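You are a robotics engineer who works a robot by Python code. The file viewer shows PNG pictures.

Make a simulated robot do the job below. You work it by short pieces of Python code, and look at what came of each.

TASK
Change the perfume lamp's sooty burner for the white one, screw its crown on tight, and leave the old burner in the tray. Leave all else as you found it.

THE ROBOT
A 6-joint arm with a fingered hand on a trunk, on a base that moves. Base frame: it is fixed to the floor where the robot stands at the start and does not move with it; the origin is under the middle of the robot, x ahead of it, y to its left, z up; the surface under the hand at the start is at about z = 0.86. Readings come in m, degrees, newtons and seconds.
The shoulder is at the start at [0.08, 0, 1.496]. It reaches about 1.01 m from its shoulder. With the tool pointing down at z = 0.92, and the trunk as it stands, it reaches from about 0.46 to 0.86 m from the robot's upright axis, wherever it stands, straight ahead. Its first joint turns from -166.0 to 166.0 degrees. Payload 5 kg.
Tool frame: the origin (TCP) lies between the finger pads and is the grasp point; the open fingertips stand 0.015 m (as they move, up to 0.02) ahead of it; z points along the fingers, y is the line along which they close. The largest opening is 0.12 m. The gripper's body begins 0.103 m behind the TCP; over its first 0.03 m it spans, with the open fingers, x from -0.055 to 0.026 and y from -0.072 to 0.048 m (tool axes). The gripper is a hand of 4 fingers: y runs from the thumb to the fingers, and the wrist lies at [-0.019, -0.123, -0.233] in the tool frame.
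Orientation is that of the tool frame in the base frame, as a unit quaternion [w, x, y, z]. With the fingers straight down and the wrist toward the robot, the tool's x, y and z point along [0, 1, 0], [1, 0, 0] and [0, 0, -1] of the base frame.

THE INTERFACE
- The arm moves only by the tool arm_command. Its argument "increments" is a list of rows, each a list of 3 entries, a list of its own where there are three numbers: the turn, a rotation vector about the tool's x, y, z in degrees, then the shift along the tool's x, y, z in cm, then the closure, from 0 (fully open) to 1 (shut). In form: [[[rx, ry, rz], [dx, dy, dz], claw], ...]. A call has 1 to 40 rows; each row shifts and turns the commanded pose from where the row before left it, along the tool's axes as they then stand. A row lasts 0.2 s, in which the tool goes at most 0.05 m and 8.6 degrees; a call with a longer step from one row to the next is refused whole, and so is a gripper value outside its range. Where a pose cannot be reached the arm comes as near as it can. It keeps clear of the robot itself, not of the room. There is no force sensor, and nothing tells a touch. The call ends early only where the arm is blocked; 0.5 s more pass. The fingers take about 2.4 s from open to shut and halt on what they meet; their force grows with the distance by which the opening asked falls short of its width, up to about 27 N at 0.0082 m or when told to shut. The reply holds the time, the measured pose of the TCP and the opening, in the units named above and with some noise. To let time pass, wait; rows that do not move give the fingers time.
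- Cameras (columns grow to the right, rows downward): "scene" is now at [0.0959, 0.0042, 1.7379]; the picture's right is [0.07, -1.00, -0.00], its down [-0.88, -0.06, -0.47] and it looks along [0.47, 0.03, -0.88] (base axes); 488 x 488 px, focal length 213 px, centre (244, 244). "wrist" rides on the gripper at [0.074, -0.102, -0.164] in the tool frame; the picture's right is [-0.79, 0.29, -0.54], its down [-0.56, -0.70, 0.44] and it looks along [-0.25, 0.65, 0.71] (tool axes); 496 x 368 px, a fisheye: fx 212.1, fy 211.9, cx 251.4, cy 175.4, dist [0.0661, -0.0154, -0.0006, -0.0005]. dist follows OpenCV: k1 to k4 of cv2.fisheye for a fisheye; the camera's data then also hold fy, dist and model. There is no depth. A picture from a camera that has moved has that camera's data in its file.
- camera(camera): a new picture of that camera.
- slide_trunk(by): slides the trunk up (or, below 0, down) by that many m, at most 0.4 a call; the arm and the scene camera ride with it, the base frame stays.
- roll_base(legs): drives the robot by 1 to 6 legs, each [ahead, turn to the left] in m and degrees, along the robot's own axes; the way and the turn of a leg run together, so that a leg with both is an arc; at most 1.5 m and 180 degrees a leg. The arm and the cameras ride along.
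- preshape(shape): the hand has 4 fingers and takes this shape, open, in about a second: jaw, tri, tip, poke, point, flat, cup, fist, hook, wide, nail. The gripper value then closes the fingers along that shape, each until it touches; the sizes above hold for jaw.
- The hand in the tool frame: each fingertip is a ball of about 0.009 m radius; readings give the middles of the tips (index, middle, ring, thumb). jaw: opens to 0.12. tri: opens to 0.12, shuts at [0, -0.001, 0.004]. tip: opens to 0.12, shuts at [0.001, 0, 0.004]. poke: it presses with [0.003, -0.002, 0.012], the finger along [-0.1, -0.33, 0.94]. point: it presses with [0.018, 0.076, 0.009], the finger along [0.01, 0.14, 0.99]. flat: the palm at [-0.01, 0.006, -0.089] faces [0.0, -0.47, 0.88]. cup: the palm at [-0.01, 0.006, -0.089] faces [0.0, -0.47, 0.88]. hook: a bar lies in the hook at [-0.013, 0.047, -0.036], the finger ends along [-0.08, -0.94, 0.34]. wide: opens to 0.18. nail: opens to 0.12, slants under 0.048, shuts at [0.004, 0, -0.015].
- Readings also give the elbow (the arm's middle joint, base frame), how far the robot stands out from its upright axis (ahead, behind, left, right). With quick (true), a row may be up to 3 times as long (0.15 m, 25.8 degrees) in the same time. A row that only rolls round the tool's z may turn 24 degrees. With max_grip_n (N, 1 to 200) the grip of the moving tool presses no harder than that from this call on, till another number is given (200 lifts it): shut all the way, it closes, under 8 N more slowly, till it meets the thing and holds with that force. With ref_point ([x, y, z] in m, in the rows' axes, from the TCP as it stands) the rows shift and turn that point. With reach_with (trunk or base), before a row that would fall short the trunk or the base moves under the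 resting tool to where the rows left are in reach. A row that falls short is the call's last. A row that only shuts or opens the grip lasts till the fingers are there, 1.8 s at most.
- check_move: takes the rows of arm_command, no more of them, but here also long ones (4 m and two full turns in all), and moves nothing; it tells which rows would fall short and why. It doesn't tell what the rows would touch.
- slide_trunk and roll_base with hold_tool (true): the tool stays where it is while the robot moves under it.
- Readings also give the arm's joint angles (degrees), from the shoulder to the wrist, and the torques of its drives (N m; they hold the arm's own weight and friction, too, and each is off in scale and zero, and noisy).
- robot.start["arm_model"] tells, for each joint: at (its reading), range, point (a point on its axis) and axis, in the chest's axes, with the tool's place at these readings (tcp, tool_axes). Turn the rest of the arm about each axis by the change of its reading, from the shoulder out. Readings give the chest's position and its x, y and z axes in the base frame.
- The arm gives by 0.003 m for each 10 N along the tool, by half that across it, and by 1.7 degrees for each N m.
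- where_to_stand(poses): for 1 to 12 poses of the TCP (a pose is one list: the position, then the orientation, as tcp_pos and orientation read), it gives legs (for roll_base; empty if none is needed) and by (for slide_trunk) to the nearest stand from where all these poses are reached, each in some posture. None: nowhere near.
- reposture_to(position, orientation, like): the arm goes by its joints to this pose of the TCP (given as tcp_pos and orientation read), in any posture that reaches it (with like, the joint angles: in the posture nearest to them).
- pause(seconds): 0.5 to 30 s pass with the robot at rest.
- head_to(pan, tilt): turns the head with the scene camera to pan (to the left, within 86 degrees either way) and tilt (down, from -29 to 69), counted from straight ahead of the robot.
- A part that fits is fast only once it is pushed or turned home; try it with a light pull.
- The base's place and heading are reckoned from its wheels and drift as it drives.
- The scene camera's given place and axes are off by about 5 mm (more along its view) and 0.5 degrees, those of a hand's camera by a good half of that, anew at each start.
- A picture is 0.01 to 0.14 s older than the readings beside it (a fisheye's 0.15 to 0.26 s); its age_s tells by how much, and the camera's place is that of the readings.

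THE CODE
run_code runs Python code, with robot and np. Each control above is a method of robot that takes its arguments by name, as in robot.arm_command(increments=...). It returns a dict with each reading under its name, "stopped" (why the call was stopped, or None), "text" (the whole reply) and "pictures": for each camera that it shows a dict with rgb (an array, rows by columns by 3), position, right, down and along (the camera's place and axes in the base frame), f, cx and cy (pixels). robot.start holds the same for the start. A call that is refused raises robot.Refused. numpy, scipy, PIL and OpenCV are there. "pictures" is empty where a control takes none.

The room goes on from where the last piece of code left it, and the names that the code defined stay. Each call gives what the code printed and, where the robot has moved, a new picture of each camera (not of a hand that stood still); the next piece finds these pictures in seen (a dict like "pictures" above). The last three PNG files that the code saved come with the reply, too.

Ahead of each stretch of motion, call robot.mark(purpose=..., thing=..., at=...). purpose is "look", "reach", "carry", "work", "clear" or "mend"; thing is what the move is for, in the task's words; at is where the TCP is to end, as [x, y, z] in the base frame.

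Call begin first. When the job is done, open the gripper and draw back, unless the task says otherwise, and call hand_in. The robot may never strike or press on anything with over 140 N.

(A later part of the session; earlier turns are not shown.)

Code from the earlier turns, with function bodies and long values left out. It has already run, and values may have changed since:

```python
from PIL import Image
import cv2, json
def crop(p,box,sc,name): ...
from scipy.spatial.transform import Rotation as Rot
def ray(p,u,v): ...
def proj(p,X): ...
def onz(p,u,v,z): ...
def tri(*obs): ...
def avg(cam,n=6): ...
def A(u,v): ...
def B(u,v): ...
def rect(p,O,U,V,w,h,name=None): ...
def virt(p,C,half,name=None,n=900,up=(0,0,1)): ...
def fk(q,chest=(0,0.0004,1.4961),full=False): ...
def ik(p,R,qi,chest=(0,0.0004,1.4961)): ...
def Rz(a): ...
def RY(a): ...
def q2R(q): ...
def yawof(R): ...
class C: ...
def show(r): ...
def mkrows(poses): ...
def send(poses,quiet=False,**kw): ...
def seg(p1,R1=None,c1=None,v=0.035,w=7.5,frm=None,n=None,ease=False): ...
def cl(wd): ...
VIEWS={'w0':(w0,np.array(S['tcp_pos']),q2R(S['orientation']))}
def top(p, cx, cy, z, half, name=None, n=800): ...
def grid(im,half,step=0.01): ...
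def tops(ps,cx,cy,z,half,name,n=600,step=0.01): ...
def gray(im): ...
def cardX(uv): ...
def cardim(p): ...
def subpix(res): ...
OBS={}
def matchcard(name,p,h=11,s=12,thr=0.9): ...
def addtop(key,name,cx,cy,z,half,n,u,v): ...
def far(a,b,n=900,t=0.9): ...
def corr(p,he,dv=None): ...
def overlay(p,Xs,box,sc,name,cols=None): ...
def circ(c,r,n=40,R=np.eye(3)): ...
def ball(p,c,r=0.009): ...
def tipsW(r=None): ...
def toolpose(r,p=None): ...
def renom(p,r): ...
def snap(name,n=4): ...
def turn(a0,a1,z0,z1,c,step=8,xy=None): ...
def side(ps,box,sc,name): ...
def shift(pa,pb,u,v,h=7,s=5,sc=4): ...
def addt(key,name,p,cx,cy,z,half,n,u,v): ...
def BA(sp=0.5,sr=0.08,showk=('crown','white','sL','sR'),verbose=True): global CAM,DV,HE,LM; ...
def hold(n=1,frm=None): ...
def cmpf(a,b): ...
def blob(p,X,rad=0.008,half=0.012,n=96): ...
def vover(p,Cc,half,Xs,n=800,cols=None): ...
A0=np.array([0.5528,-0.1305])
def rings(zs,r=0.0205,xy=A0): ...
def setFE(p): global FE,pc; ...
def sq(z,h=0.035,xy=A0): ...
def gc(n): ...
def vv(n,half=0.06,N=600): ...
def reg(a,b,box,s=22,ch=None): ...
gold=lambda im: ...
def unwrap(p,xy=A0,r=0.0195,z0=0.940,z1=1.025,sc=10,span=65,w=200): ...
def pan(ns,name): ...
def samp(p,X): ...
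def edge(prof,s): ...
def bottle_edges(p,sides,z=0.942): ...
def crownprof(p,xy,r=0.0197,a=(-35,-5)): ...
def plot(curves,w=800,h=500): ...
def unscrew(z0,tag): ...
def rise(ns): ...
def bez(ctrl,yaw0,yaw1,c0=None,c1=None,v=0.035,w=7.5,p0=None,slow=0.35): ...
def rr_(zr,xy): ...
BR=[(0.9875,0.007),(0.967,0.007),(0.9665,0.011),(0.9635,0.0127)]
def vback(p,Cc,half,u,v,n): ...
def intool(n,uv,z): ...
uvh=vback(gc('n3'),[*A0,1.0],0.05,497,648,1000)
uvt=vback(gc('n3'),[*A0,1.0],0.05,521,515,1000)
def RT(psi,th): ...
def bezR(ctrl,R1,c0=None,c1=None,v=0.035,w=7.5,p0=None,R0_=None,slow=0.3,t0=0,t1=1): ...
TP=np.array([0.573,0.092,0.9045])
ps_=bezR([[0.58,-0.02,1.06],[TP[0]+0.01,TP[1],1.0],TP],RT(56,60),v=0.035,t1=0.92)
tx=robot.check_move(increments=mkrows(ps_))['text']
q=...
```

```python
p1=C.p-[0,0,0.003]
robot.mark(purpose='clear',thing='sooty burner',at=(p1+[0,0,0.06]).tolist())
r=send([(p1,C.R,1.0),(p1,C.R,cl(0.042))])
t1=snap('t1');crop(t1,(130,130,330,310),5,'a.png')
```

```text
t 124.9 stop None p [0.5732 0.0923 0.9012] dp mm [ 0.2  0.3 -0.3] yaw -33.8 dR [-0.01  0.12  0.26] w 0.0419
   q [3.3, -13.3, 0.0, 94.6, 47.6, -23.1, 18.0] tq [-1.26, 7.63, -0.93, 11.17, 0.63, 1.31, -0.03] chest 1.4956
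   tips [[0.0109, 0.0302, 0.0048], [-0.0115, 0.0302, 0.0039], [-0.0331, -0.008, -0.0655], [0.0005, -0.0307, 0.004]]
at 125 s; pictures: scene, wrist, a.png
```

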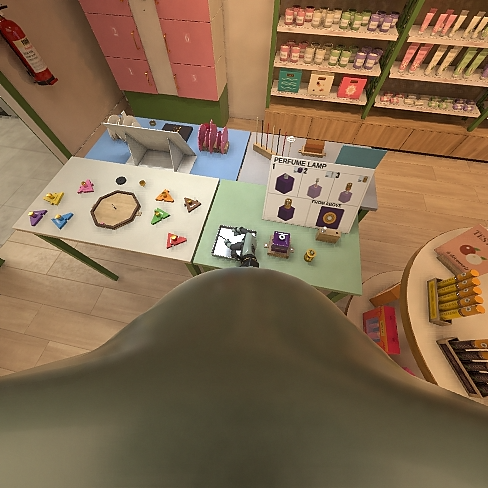

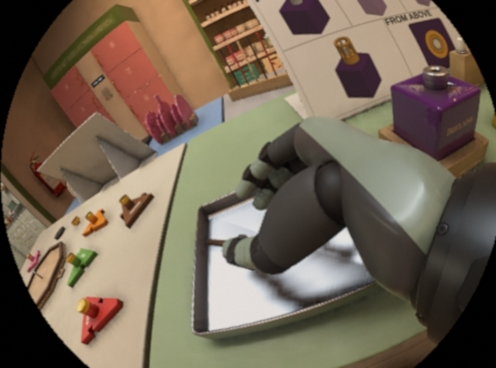

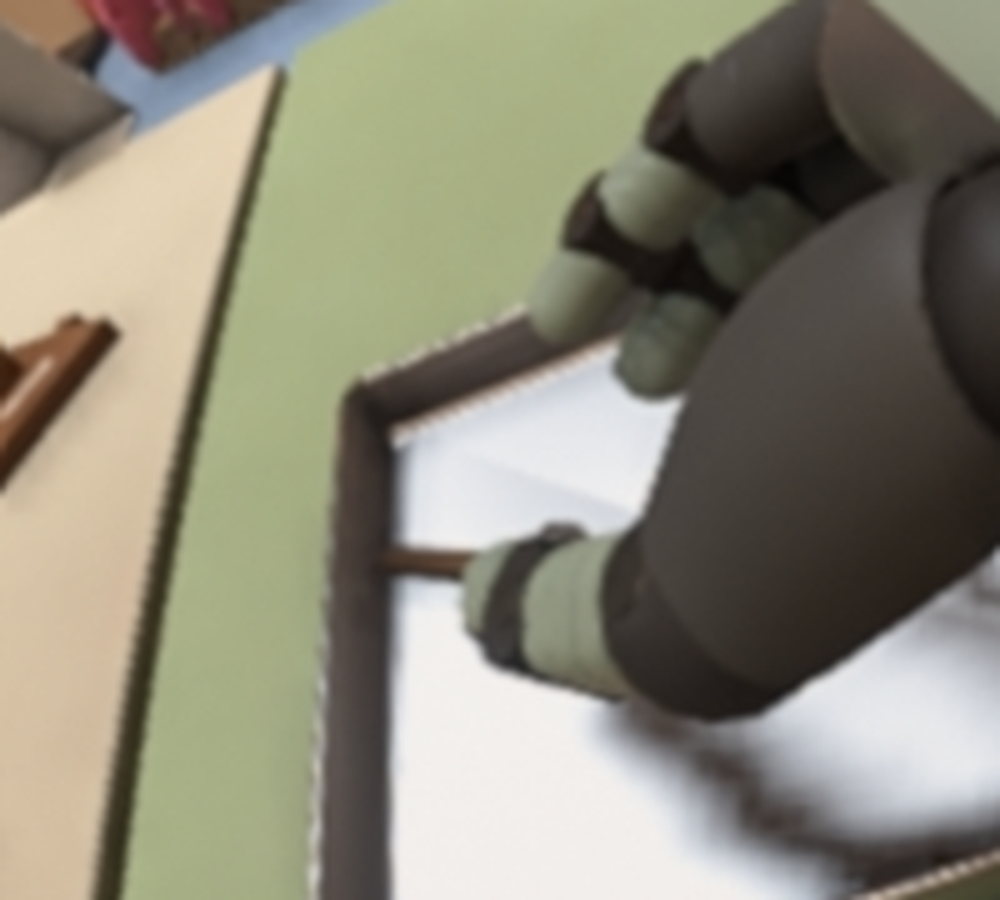

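```python
r=robot.slide_trunk(by=0.06);C.last=r;C.p=C.p+[0,0,0.06];show(r)
t2=snap('t2');crop(t2,(130,130,330,310),5,'a.png')
W0=np.array([0.618,-0.320]);yw=-25
robot.mark(purpose='reach',thing='white burner',at=[*W0,0.947])
ps_=bezR([[0.58,0.06,1.06],[0.61,-0.25,1.09],[*W0,0.985]],RY(yw),v=0.042,t1=0.7)
tx=robot.check_move(increments=mkrows(ps_))['text'];print(tx)
q=C.last['joint angles'];CH_=np.array(C.last['chest position'])
for p,R,c in ps_:
    q,e=ik(p,R,q,CH_);print(p.round(3),q.round(0),round(e,2),'palm',(p+R@[-0.055,0.048,-0.103]).round(3),'back',(p+R@[-0.06,0.02,-0.155]).round(3))
```

```text
t 126.2 stop None p [0.5717 0.0922 0.9596] dp mm [-1.3  0.2 -1.9] yaw -33.8 dR [-0.01  0.12  0.26] w 0.0419
   q [3.3, -13.3, 0.0, 94.5, 47.7, -23.0, 17.9] tq [-0.79, 7.15, -1.12, 11.32, 0.58, 1.22, -0.03] chest 1.5548
   tips [[0.0109, 0.0302, 0.0048], [-0.0115, 0.0302, 0.0039], [-0.0332, -0.0076, -0.0651], [0.0005, -0.0307, 0.004]]
every row is in reach
fingertips at the last pose, as now bent (base frame): [[0.65, -0.323, 0.979], [0.64, -0.344, 0.98], [0.597, -0.347, 1.049], [0.59, -0.307, 0.98]]
[0.575 0.083 0.979] [  4. -13.   0. 100.  36. -29.  27.] 0.0 palm [ 0.551 -0.041  0.991] back [ 0.502 -0.064  1.016]
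[0.577 0.068 0.995] [  6. -13.   0. 105.  30. -36.  30.] 0.0 palm [ 0.554 -0.055  1.015] back [ 0.507 -0.076  1.043]
[0.579 0.048 1.009] [  8. -12.   0. 108.  25. -43.  31.] 0.0 palm [ 0.559 -0.073  1.038] back [ 0.513 -0.093  1.069]
[0.582 0.024 1.021] [ 11. -10.   0. 111.  22. -51.  29.] 0.0 palm [ 0.565 -0.094  1.061] back [ 0.52  -0.113  1.095]
[ 0.585 -0.004  1.032] [ 13.  -7.   0. 113.  19. -58.  27.] 0.0 palm [ 0.572 -0.119  1.082] back [ 0.529 -0.135  1.12 ]
[ 0.588 -0.036  1.04 ] [ 16.  -4.   0. 114.  16. -65.  24.] 0.0 palm [ 0.58  -0.146  1.102] back [ 0.539 -0.159  1.143]
[ 0.592 -0.072  1.047] [ 18.  -0.   0. 114.  12. -71.  19.] 0.0 palm [ 0.589 -0.175  1.119] back [ 0.551 -0.184  1.164]
[ 0.596 -0.109  1.05 ] [ 19.   3.   0. 113.   9. -76.  15.] 0.0 palm [ 0.599 -0.204  1.133] back [ 0.564 -0.208  1.181]
[ 0.6   -0.146  1.051] [ 21.   7.   0. 110.   5. -78.  10.] 0.0 palm [ 0.61  -0.231  1.143] back [ 0.578 -0.231  1.193]
[ 0.604 -0.182  1.048] [ 22.  10.   0. 107.   1. -79.   5.] 0.0 palm [ 0.62  -0.257  1.148] back [ 0.591 -0.252  1.199]
[ 0.607 -0.215  1.043] [ 24.  12.   0. 103.  -1. -79.   1.] 0.0 palm [ 0.627 -0.285  1.146] back [ 0.6   -0.277  1.198]
[ 0.61  -0.244  1.036] [ 27.  14.   0. 100.   1. -77.  -2.] 0.0 palm [ 0.63  -0.314  1.139] back [ 0.603 -0.307  1.191]
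[ 0.613 -0.269  1.026] [ 30.  15.   0.  96.   3. -74.  -5.] 0.0 palm [ 0.633 -0.339  1.129] back [ 0.605 -0.332  1.181]
[ 0.615 -0.29   1.014] [ 32.  17.   0.  92.   4. -72.  -7.] 0.0 palm [ 0.635 -0.36   1.117] back [ 0.608 -0.353  1.169]
[ 0.617 -0.307  1.001] [ 33.  18.   0.  88.   5. -69.  -9.] 0.0 palm [ 0.637 -0.377  1.104] back [ 0.609 -0.37   1.156]
[ 0.618 -0.32   0.985] [ 34.  19.   0.  84.   6. -66. -10.] 0.0 palm [ 0.638 -0.39   1.088] back [ 0.611 -0.383  1.14 ]
at 126 s; pictures: scene, wrist, a.png
```

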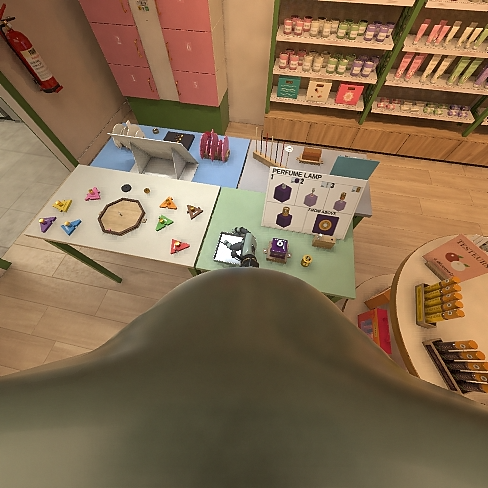

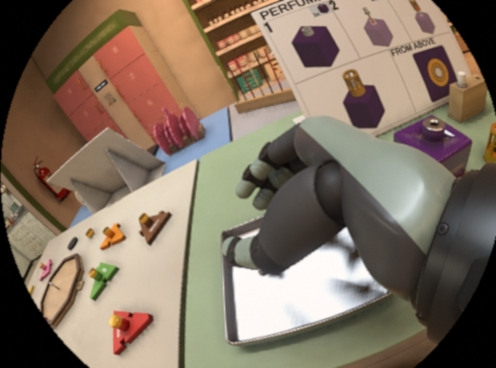

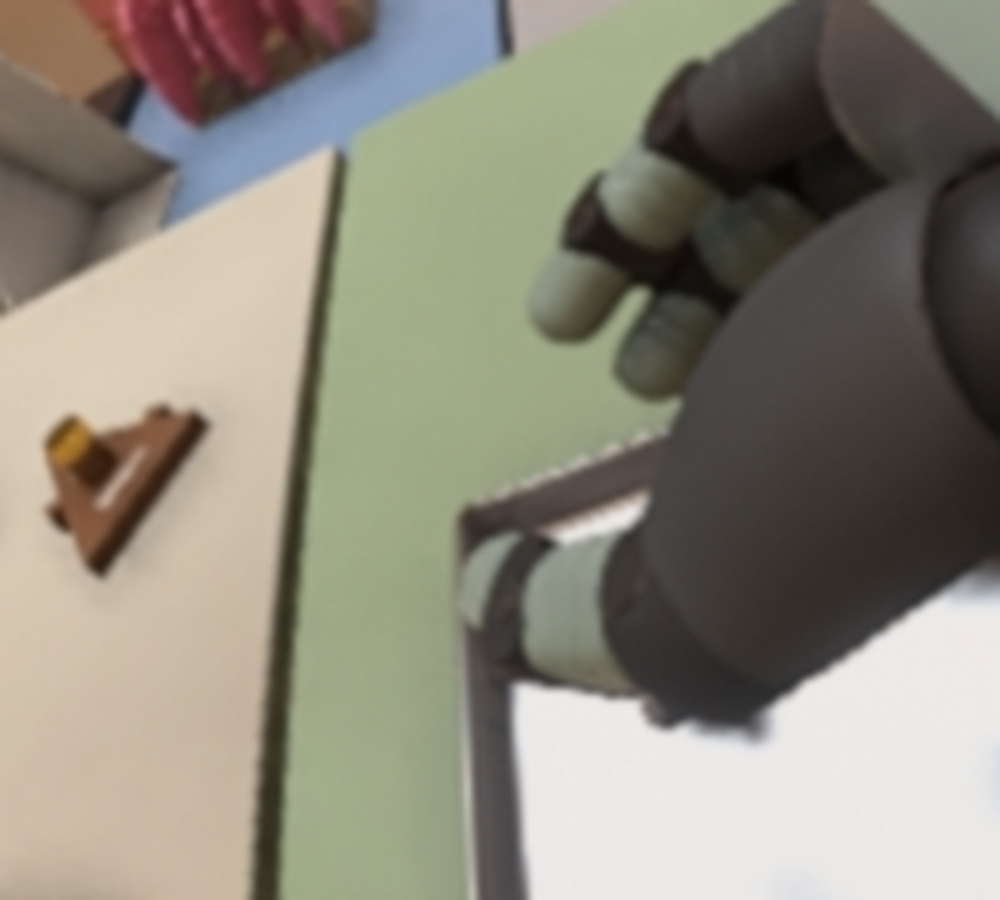

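```python
r=send(ps_+hold(2,ps_[-1]))
u0=snap('u0');print(matchcard('u0',u0,thr=0.85,s=16));BA(verbose=False,showk=('white',));print(DV['u0'].round(2))
BW=[(0.951,0.007),(0.9305,0.007),(0.930,0.011)]
Image.fromarray(vover(gc('u0'),[*W0,0.94],0.04,rr_(BW,W0),n=900)).save('a.png')
s4=avg('scene');crop(s4,(200,215,340,285),8,'b.png')
```

```text
t 130.1 stop None p [ 0.6176 -0.3205  0.9843] dp mm [-0.4 -0.5 -0.7] yaw -25.1 dR [-0.1  -0.06 -0.07] w 0.0419
   q [34.3, 18.5, 0.0, 83.8, 6.0, -65.7, -9.9] tq [-1.48, 21.54, -0.87, 11.14, 0.33, 1.5, 0.13] chest 1.5548
   tips [[0.0109, 0.0302, 0.0048], [-0.0115, 0.0302, 0.0039], [-0.0332, -0.0076, -0.0651], [0.0005, -0.0307, 0.004]]
34
HE [ 4.89  1.39  1.89 -0.02  0.24  0.24] sd [1.64 1.35 2.14 0.08 0.07 0.09] rms 0.35 20
white [ 0.6177 -0.3204  0.9514] [0.5 0.7 3.1] {'w0': [-0.0, 0.0], 'w1': [0.2, -0.4], 'w2': [0.4, 0.3], 'w3': [-0.1, 0.1]}
[ 0.34  0.43 -0.83  0.05  0.05  0.07]
at 130 s; pictures: scene, wrist, a.png, b.png
```

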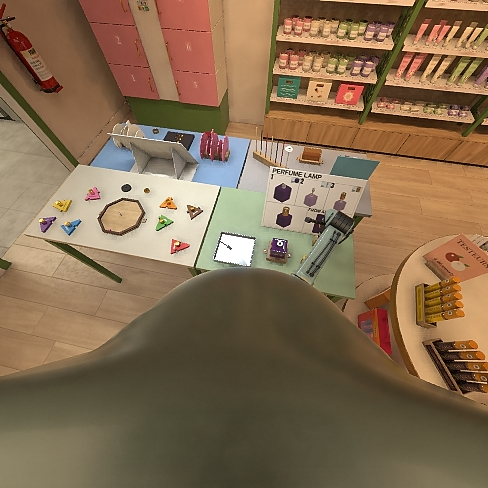

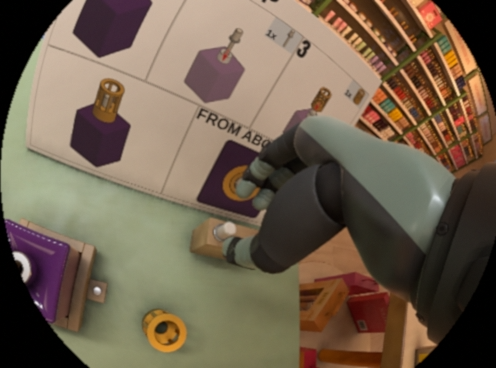

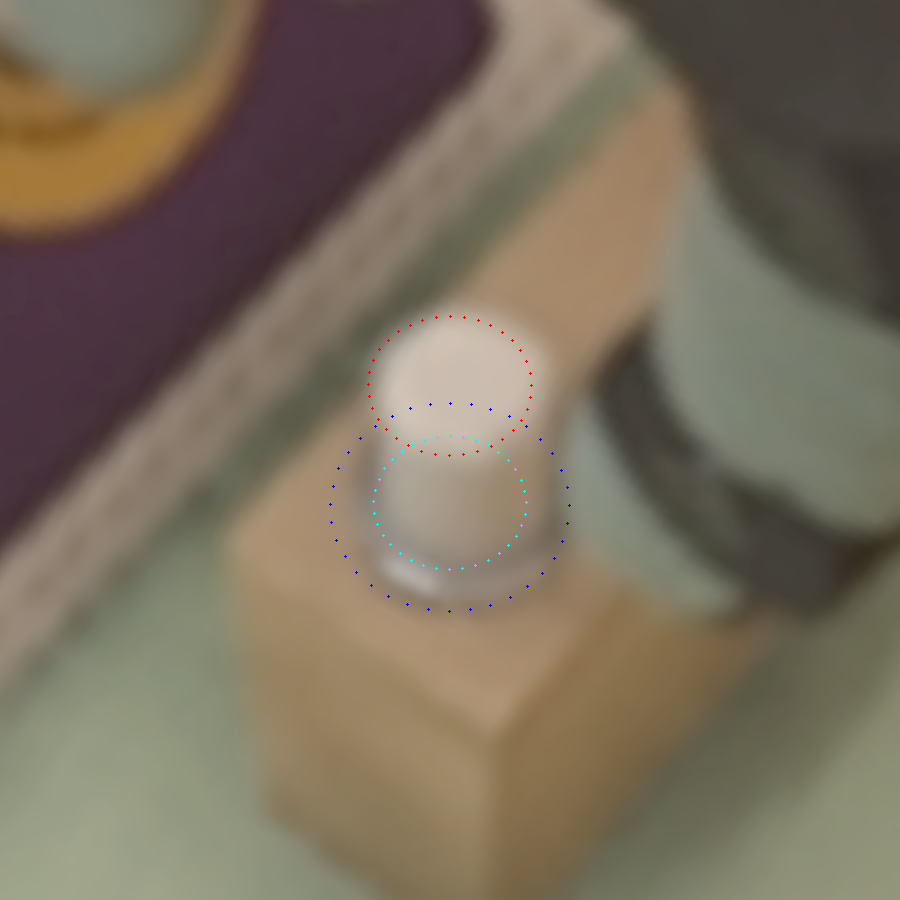

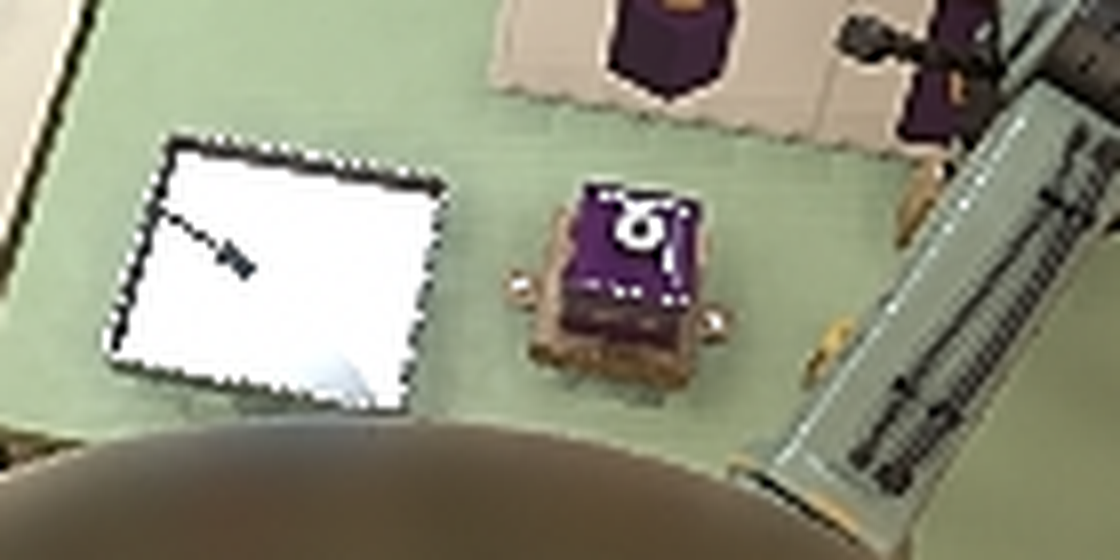

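```python
OBS['white']['u0']=vback(gc('u0'),[*W0,0.94],0.04,461,382,900)
OBS['sR']['u0']=blob(gc('u0'),LM['sR']);BA(verbose=False,showk=('white',));print(DV['u0'].round(2))
W1=LM['white'];G=W1+[0,0,-0.0042]-0.001*C.R[:,1]
ps_=seg(G,v=0.0135)
r=send(ps_+hold(2,ps_[-1]))
u1=snap('u1');print(matchcard('u1',u1,thr=0.85,s=16));OBS['sR']['u1']=blob(corr(u1,HE),LM['sR']);BA(verbose=False,showk=('white',));print(DV['u1'].round(2))
T=tipsW();Image.fromarray(vover(gc('u1'),[*W0,0.94],0.04,rr_(BW,W1[:2])+[np.vstack([ball(gc('u1'),T[i],0.008) for i in(0,1,3)])],n=900)).save('a.png')
print(intool('u1',proj(gc('u1'),LM['white'])[0],LM['white'][2]))
```

```text
HE [ 4.86  1.27  1.91 -0.05  0.25  0.26] sd [1.64 1.34 2.14 0.07 0.07 0.08] rms 0.35 20
white [ 0.6174 -0.3205  0.9513] [0.5 0.6 3.1] {'w0': [-0.1, 0.1], 'w1': [0.2, -0.3], 'w2': [0.5, 0.4], 'w3': [-0.0, 0.1], 'u0': [-0.0, -0.2]}
[ 0.35  0.44 -0.93  0.05  0.05  0.06]
t 131.2 stop None p [ 0.6157 -0.3198  0.9455] dp mm [-0.8  0.2 -1.6] yaw -25.1 dR [-0.1  -0.06 -0.07] w 0.0419
   q [34.5, 18.0, 0.0, 78.1, 6.5, -59.5, -10.9] tq [-1.36, 22.22, -0.75, 10.6, 0.4, 1.53, 0.09] chest 1.5548
   tips [[0.0109, 0.0302, 0.0048], [-0.0115, 0.0302, 0.0039], [-0.0332, -0.0076, -0.0651], [0.0005, -0.0307, 0.004]]
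32
HE [ 4.84  1.25  1.86 -0.05  0.26  0.25] sd [1.63 1.34 2.14 0.06 0.06 0.07] rms 0.36 20
white [ 0.6174 -0.3205  0.9514] [0.4 0.5 3.1] {'w0': [-0.1, 0.1], 'w1': [0.2, -0.3], 'w2': [0.5, 0.4], 'w3': [-0.0, 0.1], 'u0': [-0.0, -0.2]}
[ 0.02  0.14 -0.48 -0.01  0.06  0.02]
[-0.2  2.3 -5.9]
at 131 s; pictures: scene, wrist, a.png
```

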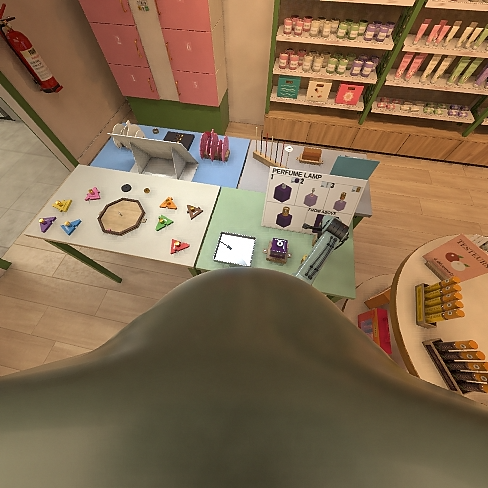

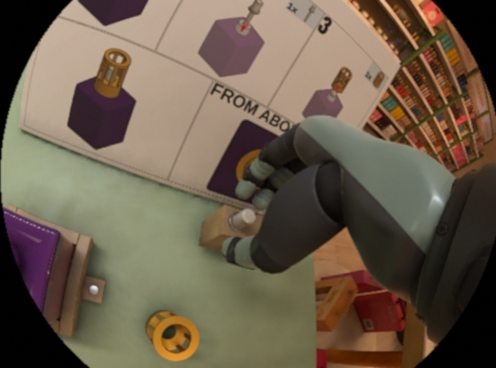

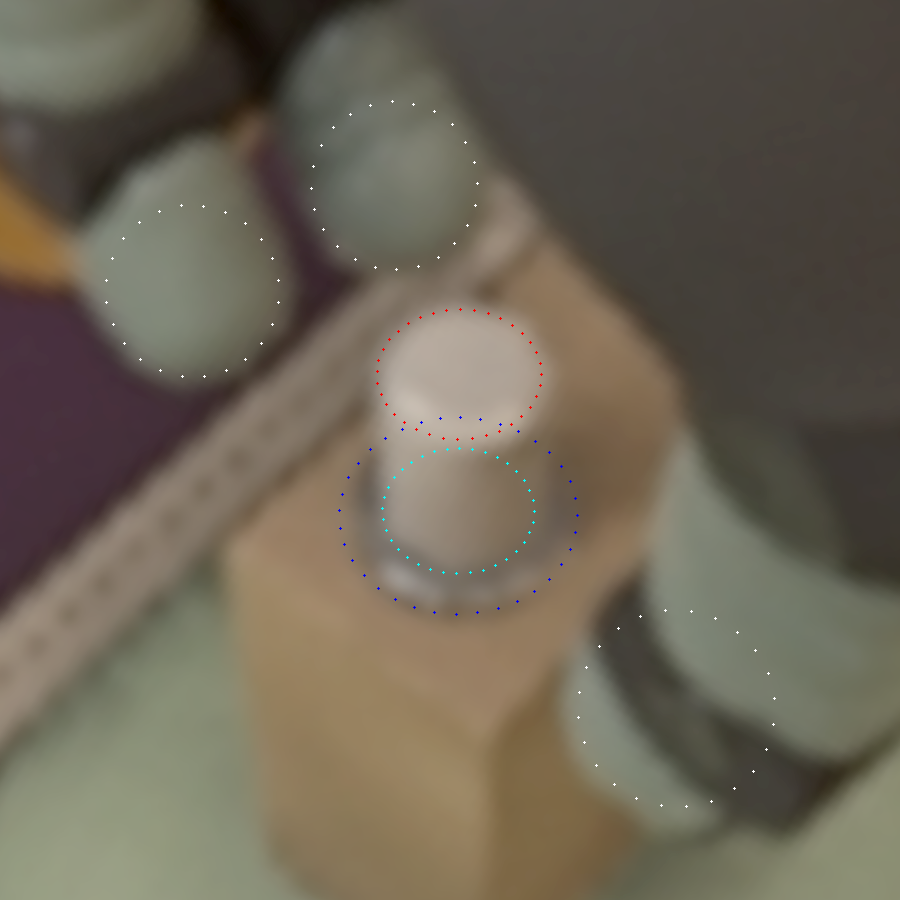

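```python
G2=C.p+0.001*C.R[:,1]+[0,0,0.0012]
r=send([(G2,C.R,C.c),(G2,C.R,1.0)],max_grip_n=15)
u2=snap('u2')
robot.mark(purpose='carry',thing='white burner',at=[0.553,-0.1305,0.9835])
ps_=seg(G2+[0,0,0.008],v=0.004);ps_+=seg(G2+[0,0,0.072],v=0.011,frm=ps_[-1])
r=send(ps_+hold(2,ps_[-1]))
u3=snap('u3');print(matchcard('u3',u3,thr=0.85,s=16));OBS['sR']['u3']=blob(corr(u3,HE),LM['sR']);BA(verbose=False,showk=());print(DV['u3'].round(2))
def toolview(n,name=None,zc=0.04,half=0.045,N=750,Xs=None):
    p=corr(VIEWS[n][0],HE);tp,tR=p['tp'],p['tR']
    ax=np.array([tp+tR@[0,0.001,z] for z in np.arange(-0.006,0.08,0.01)])
    return vover(p,tp+tR@[0,0,zc],half,[ax]+(Xs or []),n=N)
Image.fromarray(np.hstack([toolview('n3'),toolview('u3')])).save('a.png')
```

```text
t 133.6 stop None p [ 0.617  -0.3214  0.9471] dp mm [-0.4 -0.9 -1.2] yaw -25.1 dR [-0.1  -0.06 -0.07] w 0.0067
   q [34.4, 18.1, 0.0, 78.2, 6.4, -59.8, -10.7] tq [-1.11, 22.34, -1.04, 11.27, 0.46, 1.5, 0.09] chest 1.5548
   tips [[0.0113, 0.0104, 0.0042], [-0.0107, 0.012, 0.0037], [-0.0324, -0.0078, -0.0722], [-0.0003, -0.0114, 0.0032]]
t 135.7 stop None p [ 0.6177 -0.3203  1.0198] dp mm [ 0.3  0.2 -0.5] yaw -25.1 dR [-0.1  -0.06 -0.07] w 0.0067
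   q [34.3, 19.2, 0.0, 88.8, 5.8, -71.3, -9.3] tq [-1.02, 22.92, -0.83, 10.53, 0.5, 1.35, 0.07] chest 1.5548
   tips [[0.0113, 0.0104, 0.0042], [-0.0107, 0.012, 0.0037], [-0.0329, -0.0063, -0.0767], [-0.0003, -0.0114, 0.0032]]
38
HE [ 4.84  1.23  1.82 -0.05  0.27  0.24] sd [1.63 1.34 2.14 0.06 0.06 0.07] rms 0.35 20
[-0.17 -0.11 -0.41 -0.06  0.02  0.01]
at 136 s; pictures: scene, wrist, a.png
```

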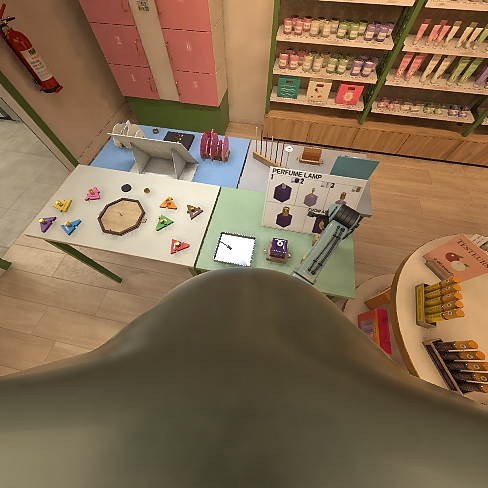

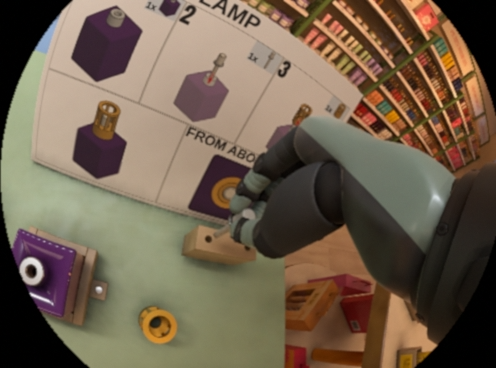

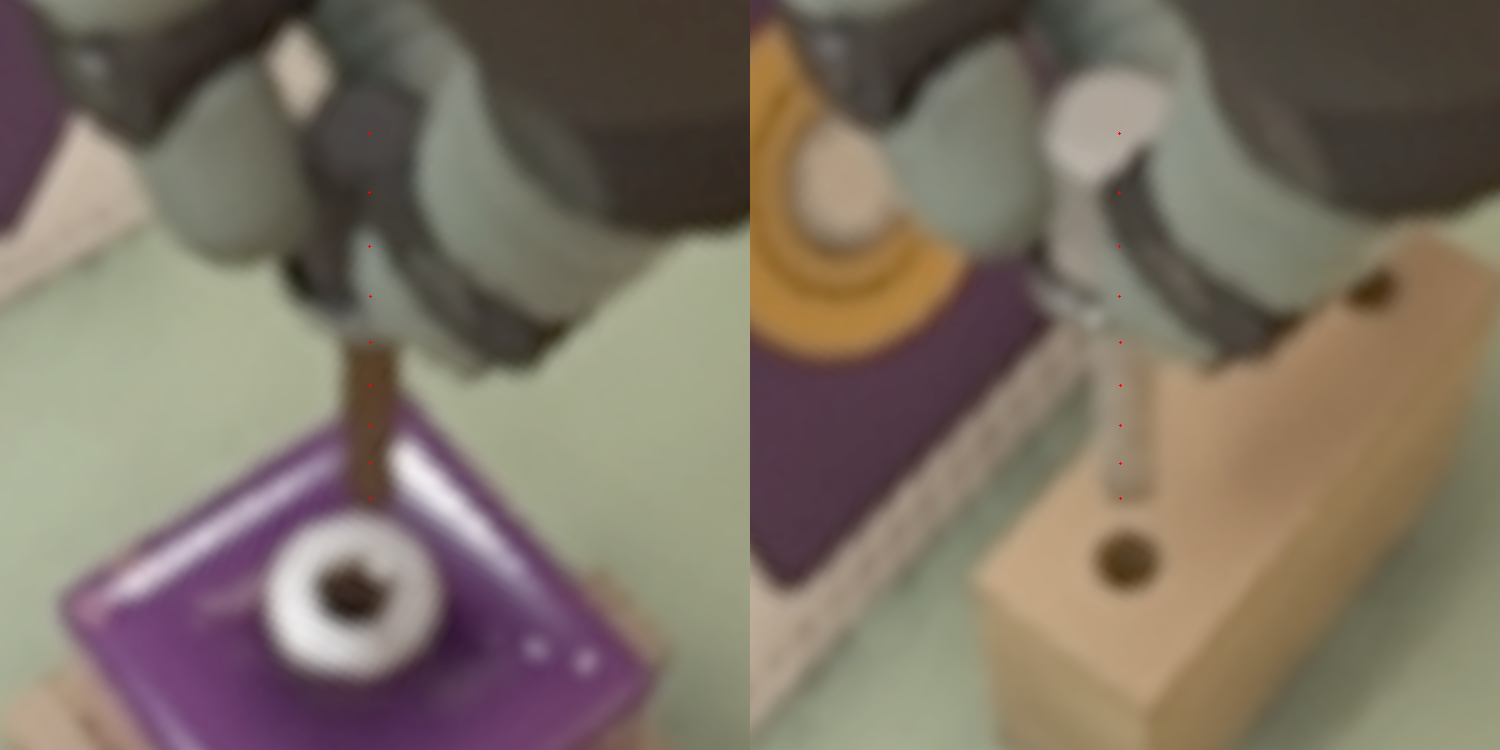

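```python
def tvback(n,u,v,zc=0.04,half=0.045,N=750):
    p=corr(VIEWS[n][0],HE);return vback(p,p['tp']+p['tR']@[0,0,zc],half,u,v,N)
uvT=tvback('u3',377,483);uvH=tvback('u3',377,560)
print('hole in tool',intool('u3',uvH,0.928),'tip',intool('u3',uvT,VIEWS['u3'][0]['tp'][2]-0.069),intool('u3',uvT,VIEWS['u3'][0]['tp'][2]-0.072))
def dark(p,X,half=0.008,n=64):
    im=gray(top(p,X[0],X[1],X[2],half,n=n)).astype(float);th=(np.percentile(im,70)+np.percentile(im,3))/2
    m=(im<th).astype(np.uint8);k,lab,st,cen=cv2.connectedComponentsWithStats(m);j=1+np.argmin([np.linalg.norm(c_-n/2)+(1e3 if s_[4]<150 else 0) for c_,s_ in zip(cen[1:],st[1:])])
    u,v=cen[j];return proj(p,[X[0]+half-2*half*v/(n-1),X[1]+half-2*half*u/(n-1),X[2]])[0]
tops([gc(n) for n in('n3','u3','u0')],0.553,-0.1303,0.964,0.02,'a.png',n=500,step=0.005)
OBS['neck']={n:dark(gc(n),[0.553,-0.1303,0.964]) for n in('n3','u3')};BA(verbose=False,showk=('neck',))
NK=LM['neck'];print(onz(gc('n3'),*OBS['neck']['n3'],0.964).round(4),onz(gc('u3'),*OBS['neck']['u3'],0.964).round(4))
NX=np.array([0.5528,-0.1305])
ps_=bez([[0.61,-0.29,1.06],[0.56,-0.15,1.075],[*NX,1.044]],-25,-25,v=0.03,slow=0.45)
print(np.array([p for p,_,_ in ps_]).round(3))
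r=send(ps_+hold(2,ps_[-1]))
v0=snap('v0');print(matchcard('v0',v0,thr=0.85,s=16));OBS['sL']['v0']=blob(corr(v0,HE),LM['sL']);BA(verbose=False,showk=());print(DV['v0'].round(2))
Image.fromarray(toolview('v0',zc=0.07,half=0.025,N=900)).save('b.png')
```

```text
hole in tool [-0.3 -0.2 91.8] tip [-0.5  0.2 69. ] [-1.4  1.5 72. ]
HE [ 4.85  1.24  1.82 -0.04  0.26  0.24] sd [1.63 1.34 2.14 0.06 0.06 0.07] rms 0.35 20
neck [ 0.5532 -0.1307  0.9633] [0.3 0.3 3.1] {'n3': [-0.0, -0.1], 'u3': [0.0, 0.0]}
[ 0.5529 -0.1305  0.964 ] [ 0.5533 -0.1309  0.964 ]
[[ 0.615 -0.313  1.028]
 [ 0.612 -0.302  1.036]
 [ 0.607 -0.286  1.043]
 [ 0.6   -0.265  1.05 ]
 [ 0.592 -0.24   1.056]
 [ 0.583 -0.214  1.059]
 [ 0.574 -0.189  1.061]
 [ 0.566 -0.167  1.059]
 [ 0.56  -0.15   1.056]
 [ 0.556 -0.138  1.051]
 [ 0.553 -0.13   1.044]]
t 138.4 stop None p [ 0.5522 -0.1301  1.0421] dp mm [-0.6  0.4 -1.9] yaw -25.1 dR [-0.1  -0.06 -0.07] w 0.0058
   q [15.2, 1.2, 0.0, 117.0, -6.1, -81.5, 8.7] tq [-0.7, 14.32, -0.92, 10.38, 0.09, 1.36, 0.02] chest 1.5548
   tips [[0.0113, 0.0104, 0.0042], [-0.0117, 0.0125, 0.0045], [-0.033, -0.0052, -0.0768], [-0.0008, -0.0115, 0.0029]]
45
HE [ 4.83  1.24  1.83 -0.04  0.27  0.24] sd [1.63 1.34 2.14 0.06 0.06 0.07] rms 0.35 20
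[-0.03 -0.35  0.27 -0.1  -0.02 -0.02]
at 138 s; pictures: scene, wrist, a.png, b.png
```

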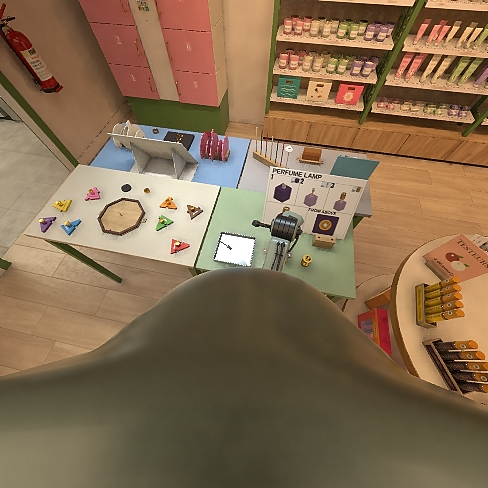

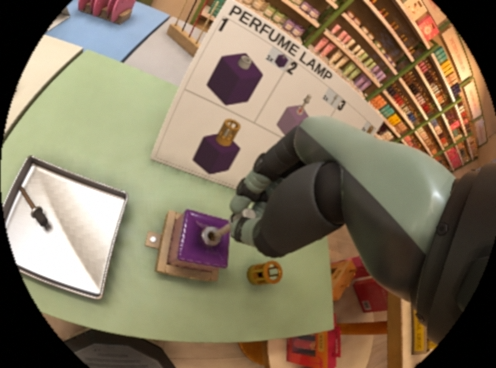

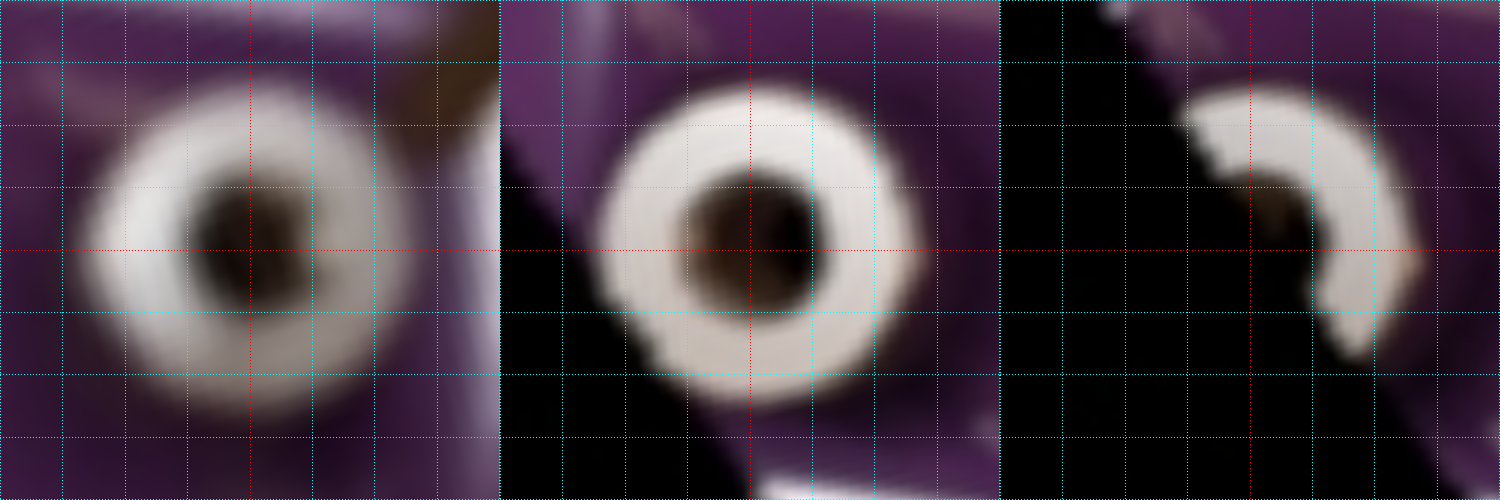

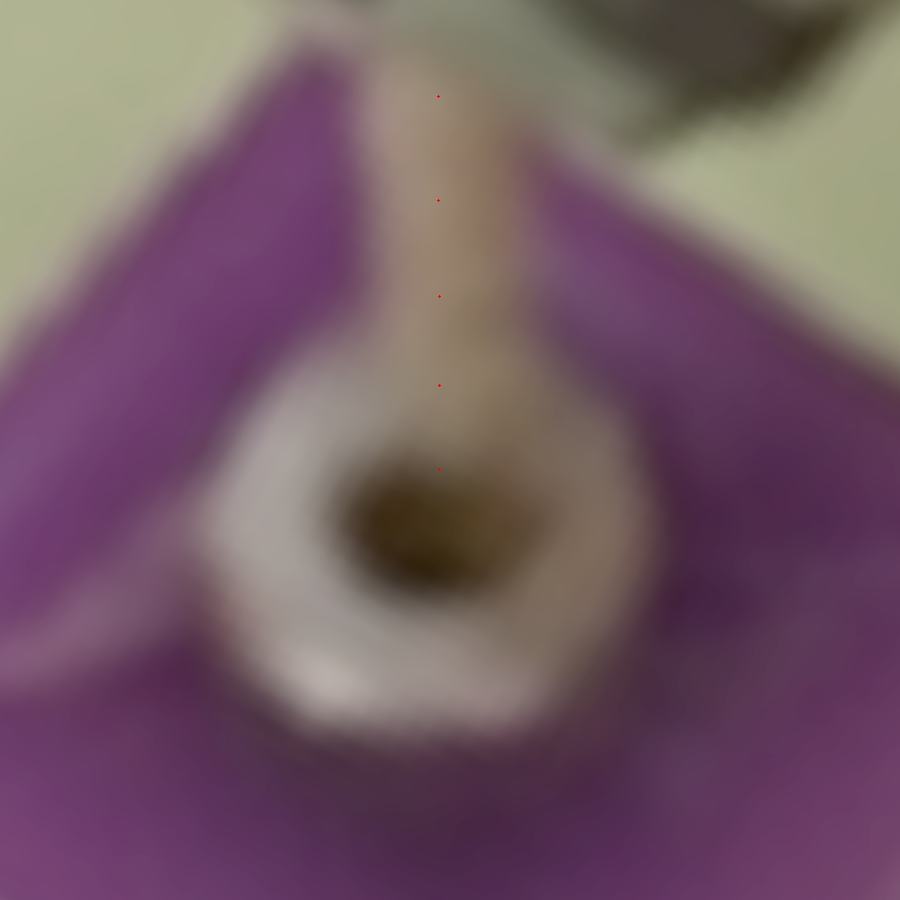

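```python
uvN=tvback('v0',432,517,0.07,0.025,900);nt=intool('v0',uvN,0.9635);print('neck in tool',nt)
d=C.R@np.array([(nt[0]+0.5),(nt[1]-0.4),0])/1000;print(d)
P1=C.p+d
ps_=seg([P1[0],P1[1],1.040],v=0.004);ps_+=seg([P1[0],P1[1],1.020],v=0.005,frm=ps_[-1])
r=send(ps_+hold(1,ps_[-1]))
v1=snap('v1');Image.fromarray(np.hstack([toolview('v0'),toolview('v1')])).save('a.png')
```

```text
neck in tool [ 0.8  0.7 78.6]
[0.0008213  0.00105141 0.        ]
t 140.0 stop None p [ 0.5534 -0.1284  1.0203] dp mm [-0.2  1.   0.3] yaw -25.1 dR [-0.06  0.1  -0.07] w 0.0039
   q [14.9, 0.3, 0.0, 113.9, -6.4, -77.6, 9.5] tq [-1.41, 13.87, -0.99, 10.59, 0.0, 1.55, 0.15] chest 1.5548
   tips [[0.0124, 0.0084, 0.004], [-0.0115, 0.0119, 0.0058], [-0.033, -0.0052, -0.0768], [-0.0004, -0.0117, 0.0031]]
at 140 s; pictures: scene, wrist, a.png
```

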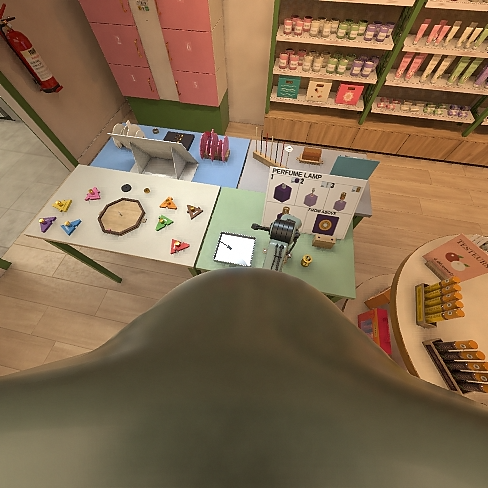

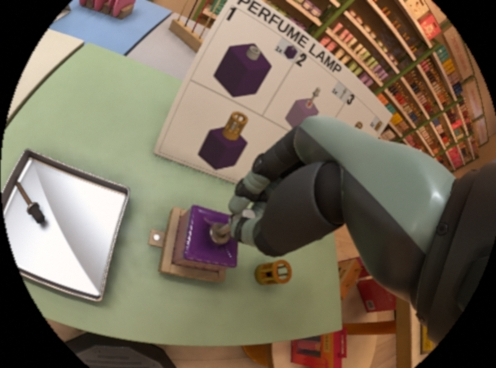

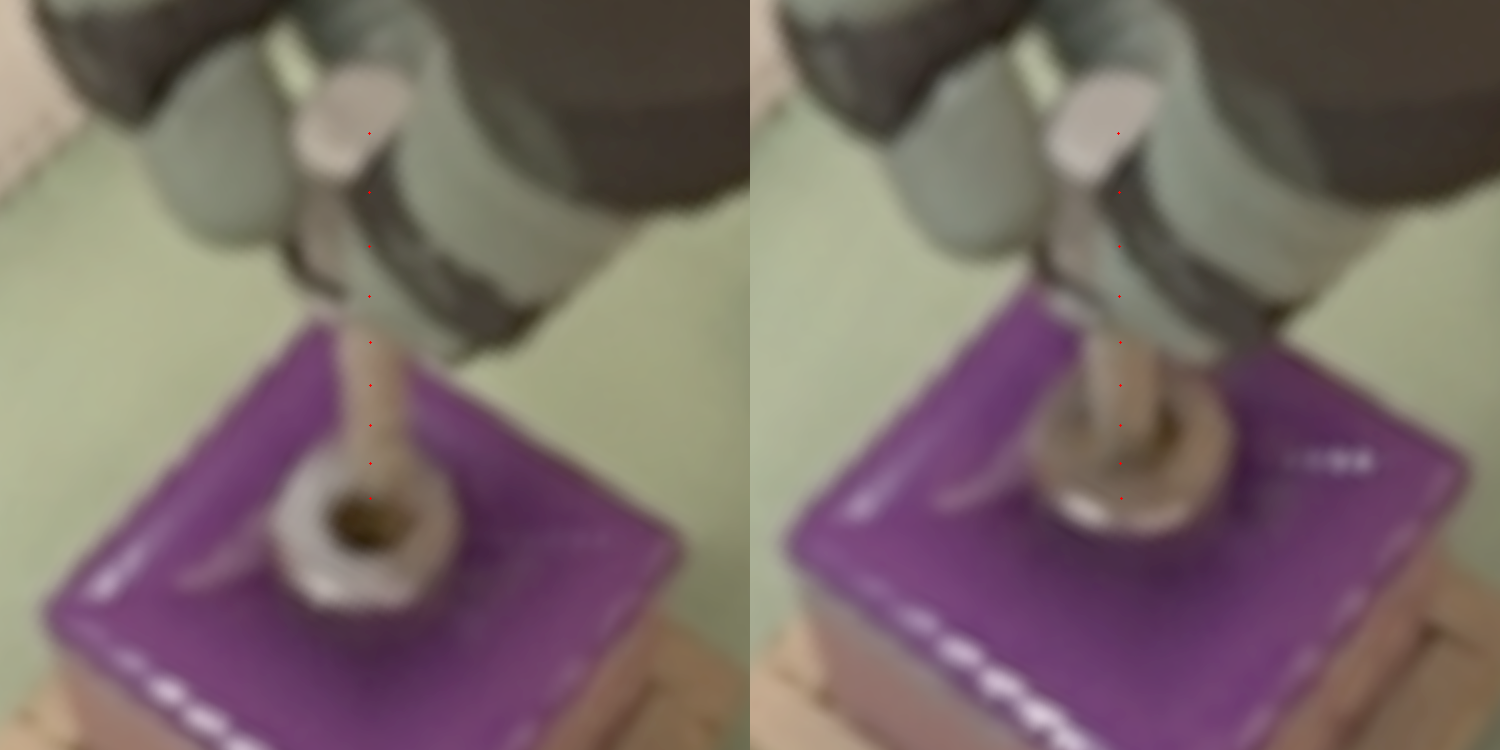

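```python
zt=VIEWS['v1'][0]['tp'][2]
hd=intool('v1',tvback('v1',358,121),zt+0.0045);nk=intool('v1',tvback('v1',382,436),0.9635);print('head',hd,'neck',nk)
fl=hd[:2]*0.72+np.array([-0.5,0.2])*0.28
d=C.R@np.r_[nk[:2]-fl,0]/1000;print(d)
P2=C.p+np.clip(d,-0.002,0.002)
ps_=seg([P2[0],P2[1],0.988],v=0.008);ps_+=seg([P2[0],P2[1],0.9825],v=0.003,frm=ps_[-1])
r=send(ps_+hold(1,ps_[-1]))
v2=snap('v2');Image.fromarray(np.hstack([toolview('n1',zc=0.015,half=0.035),toolview('v2',zc=0.015,half=0.035)])).save('a.png')
```

```text
head [-0.7  3.9 -4.5] neck [-1.3  0.2 56.8]
[-0.00269164  0.00053132  0.        ]
t 141.7 stop None p [ 0.5523 -0.1306  0.9823] dp mm [ 0.7 -1.7 -0.2] yaw -25.1 dR [-0.1  -0.06 -0.07] w 0.0047
   q [15.0, -1.4, 0.0, 109.2, -6.5, -71.2, 10.1] tq [-0.62, 11.72, -0.9, 10.0, -0.05, 1.33, 0.09] chest 1.5549
   tips [[0.0124, 0.0084, 0.004], [-0.0126, 0.0124, 0.0033], [-0.033, -0.0052, -0.0768], [-0.0004, -0.0117, 0.0031]]
at 142 s; pictures: scene, wrist, a.png
```

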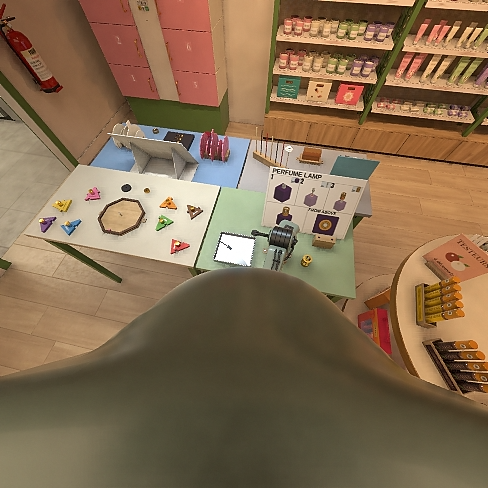

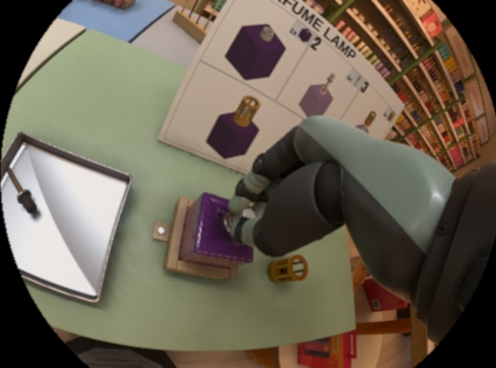

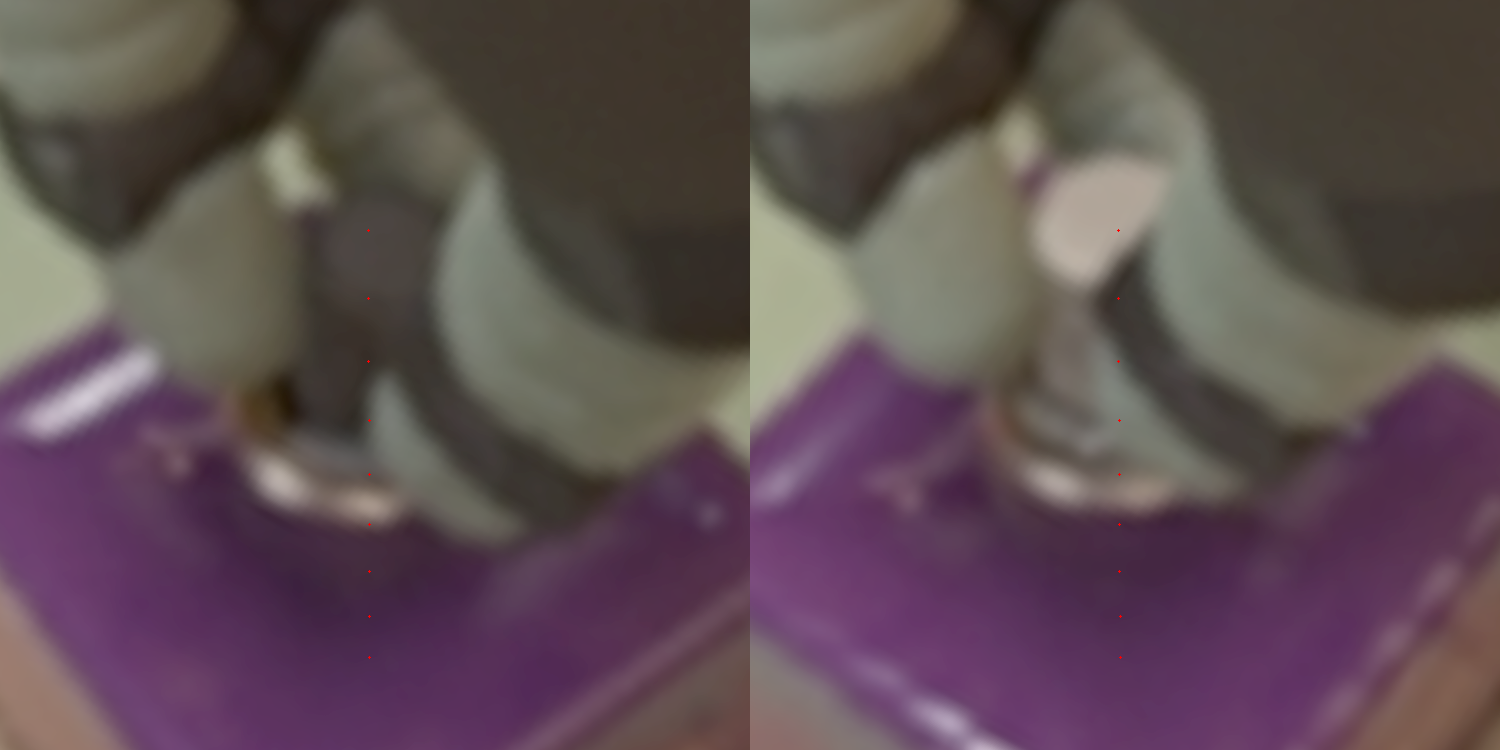

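```python
robot.mark(purpose='work',thing='white burner',at=[P2[0],P2[1],0.981])
r=send([(np.array([P2[0],P2[1],0.9803]),C.R,1.0)]*2)
robot.mark(purpose='clear',thing='white burner',at=[P2[0],P2[1],1.03])
r=send([(np.array([P2[0],P2[1],0.982]),C.R,1.0),(np.array([P2[0],P2[1],0.982]),C.R,cl(0.05))])
v3=snap('v3');print(matchcard('v3',v3,thr=0.85,s=16));OBS['sL']['v3']=blob(corr(v3,HE),LM['sL']);BA(verbose=False,showk=())
Image.fromarray(np.hstack([vover(gc(n),[*A0,0.975],0.03,rr_(BR,NK[:2]),n=750) for n in('n0','v3')])).save('a.png')
tops([gc(n) for n in('u0','u1','u3','v0')],0.508,-0.262,0.917,0.03,'b.png',n=390,step=0.005)
```

```text
t 142.2 stop None p [ 0.5522 -0.1305  0.982 ] dp mm [ 0.6 -1.6  1.7] yaw -25.2 dR [-0.23 -0.28 -0.16] w 0.0048
   q [15.0, -1.4, 0.0, 109.1, -6.5, -71.0, 10.1] tq [-1.36, 11.47, -1.01, 8.87, -0.05, 1.06, 0.09] chest 1.5554
   tips [[0.0124, 0.0084, 0.004], [-0.0126, 0.0124, 0.0033], [-0.033, -0.0052, -0.0768], [-0.0004, -0.0117, 0.0031]]
t 144.2 stop None p [ 0.5522 -0.13    0.9818] dp mm [ 0.6 -1.1 -0.2] yaw -25.0 dR [-0.19 -0.12 -0.  ] w 0.0486
   q [15.0, -1.4, 0.0, 109.1, -6.5, -71.1, 10.1] tq [-1.01, 13.23, -1.01, 10.68, 0.05, 1.43, 0.09] chest 1.5549
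   tips [[0.0122, 0.0331, 0.0043], [-0.0113, 0.0341, 0.0044], [-0.0321, -0.0079, -0.0659], [0.0004, -0.0348, 0.0036]]
43
HE [ 4.85  1.17  1.81 -0.05  0.27  0.24] sd [1.63 1.34 2.14 0.06 0.06 0.07] rms 0.34 20
at 144 s; pictures: scene, wrist, a.png, b.png
```

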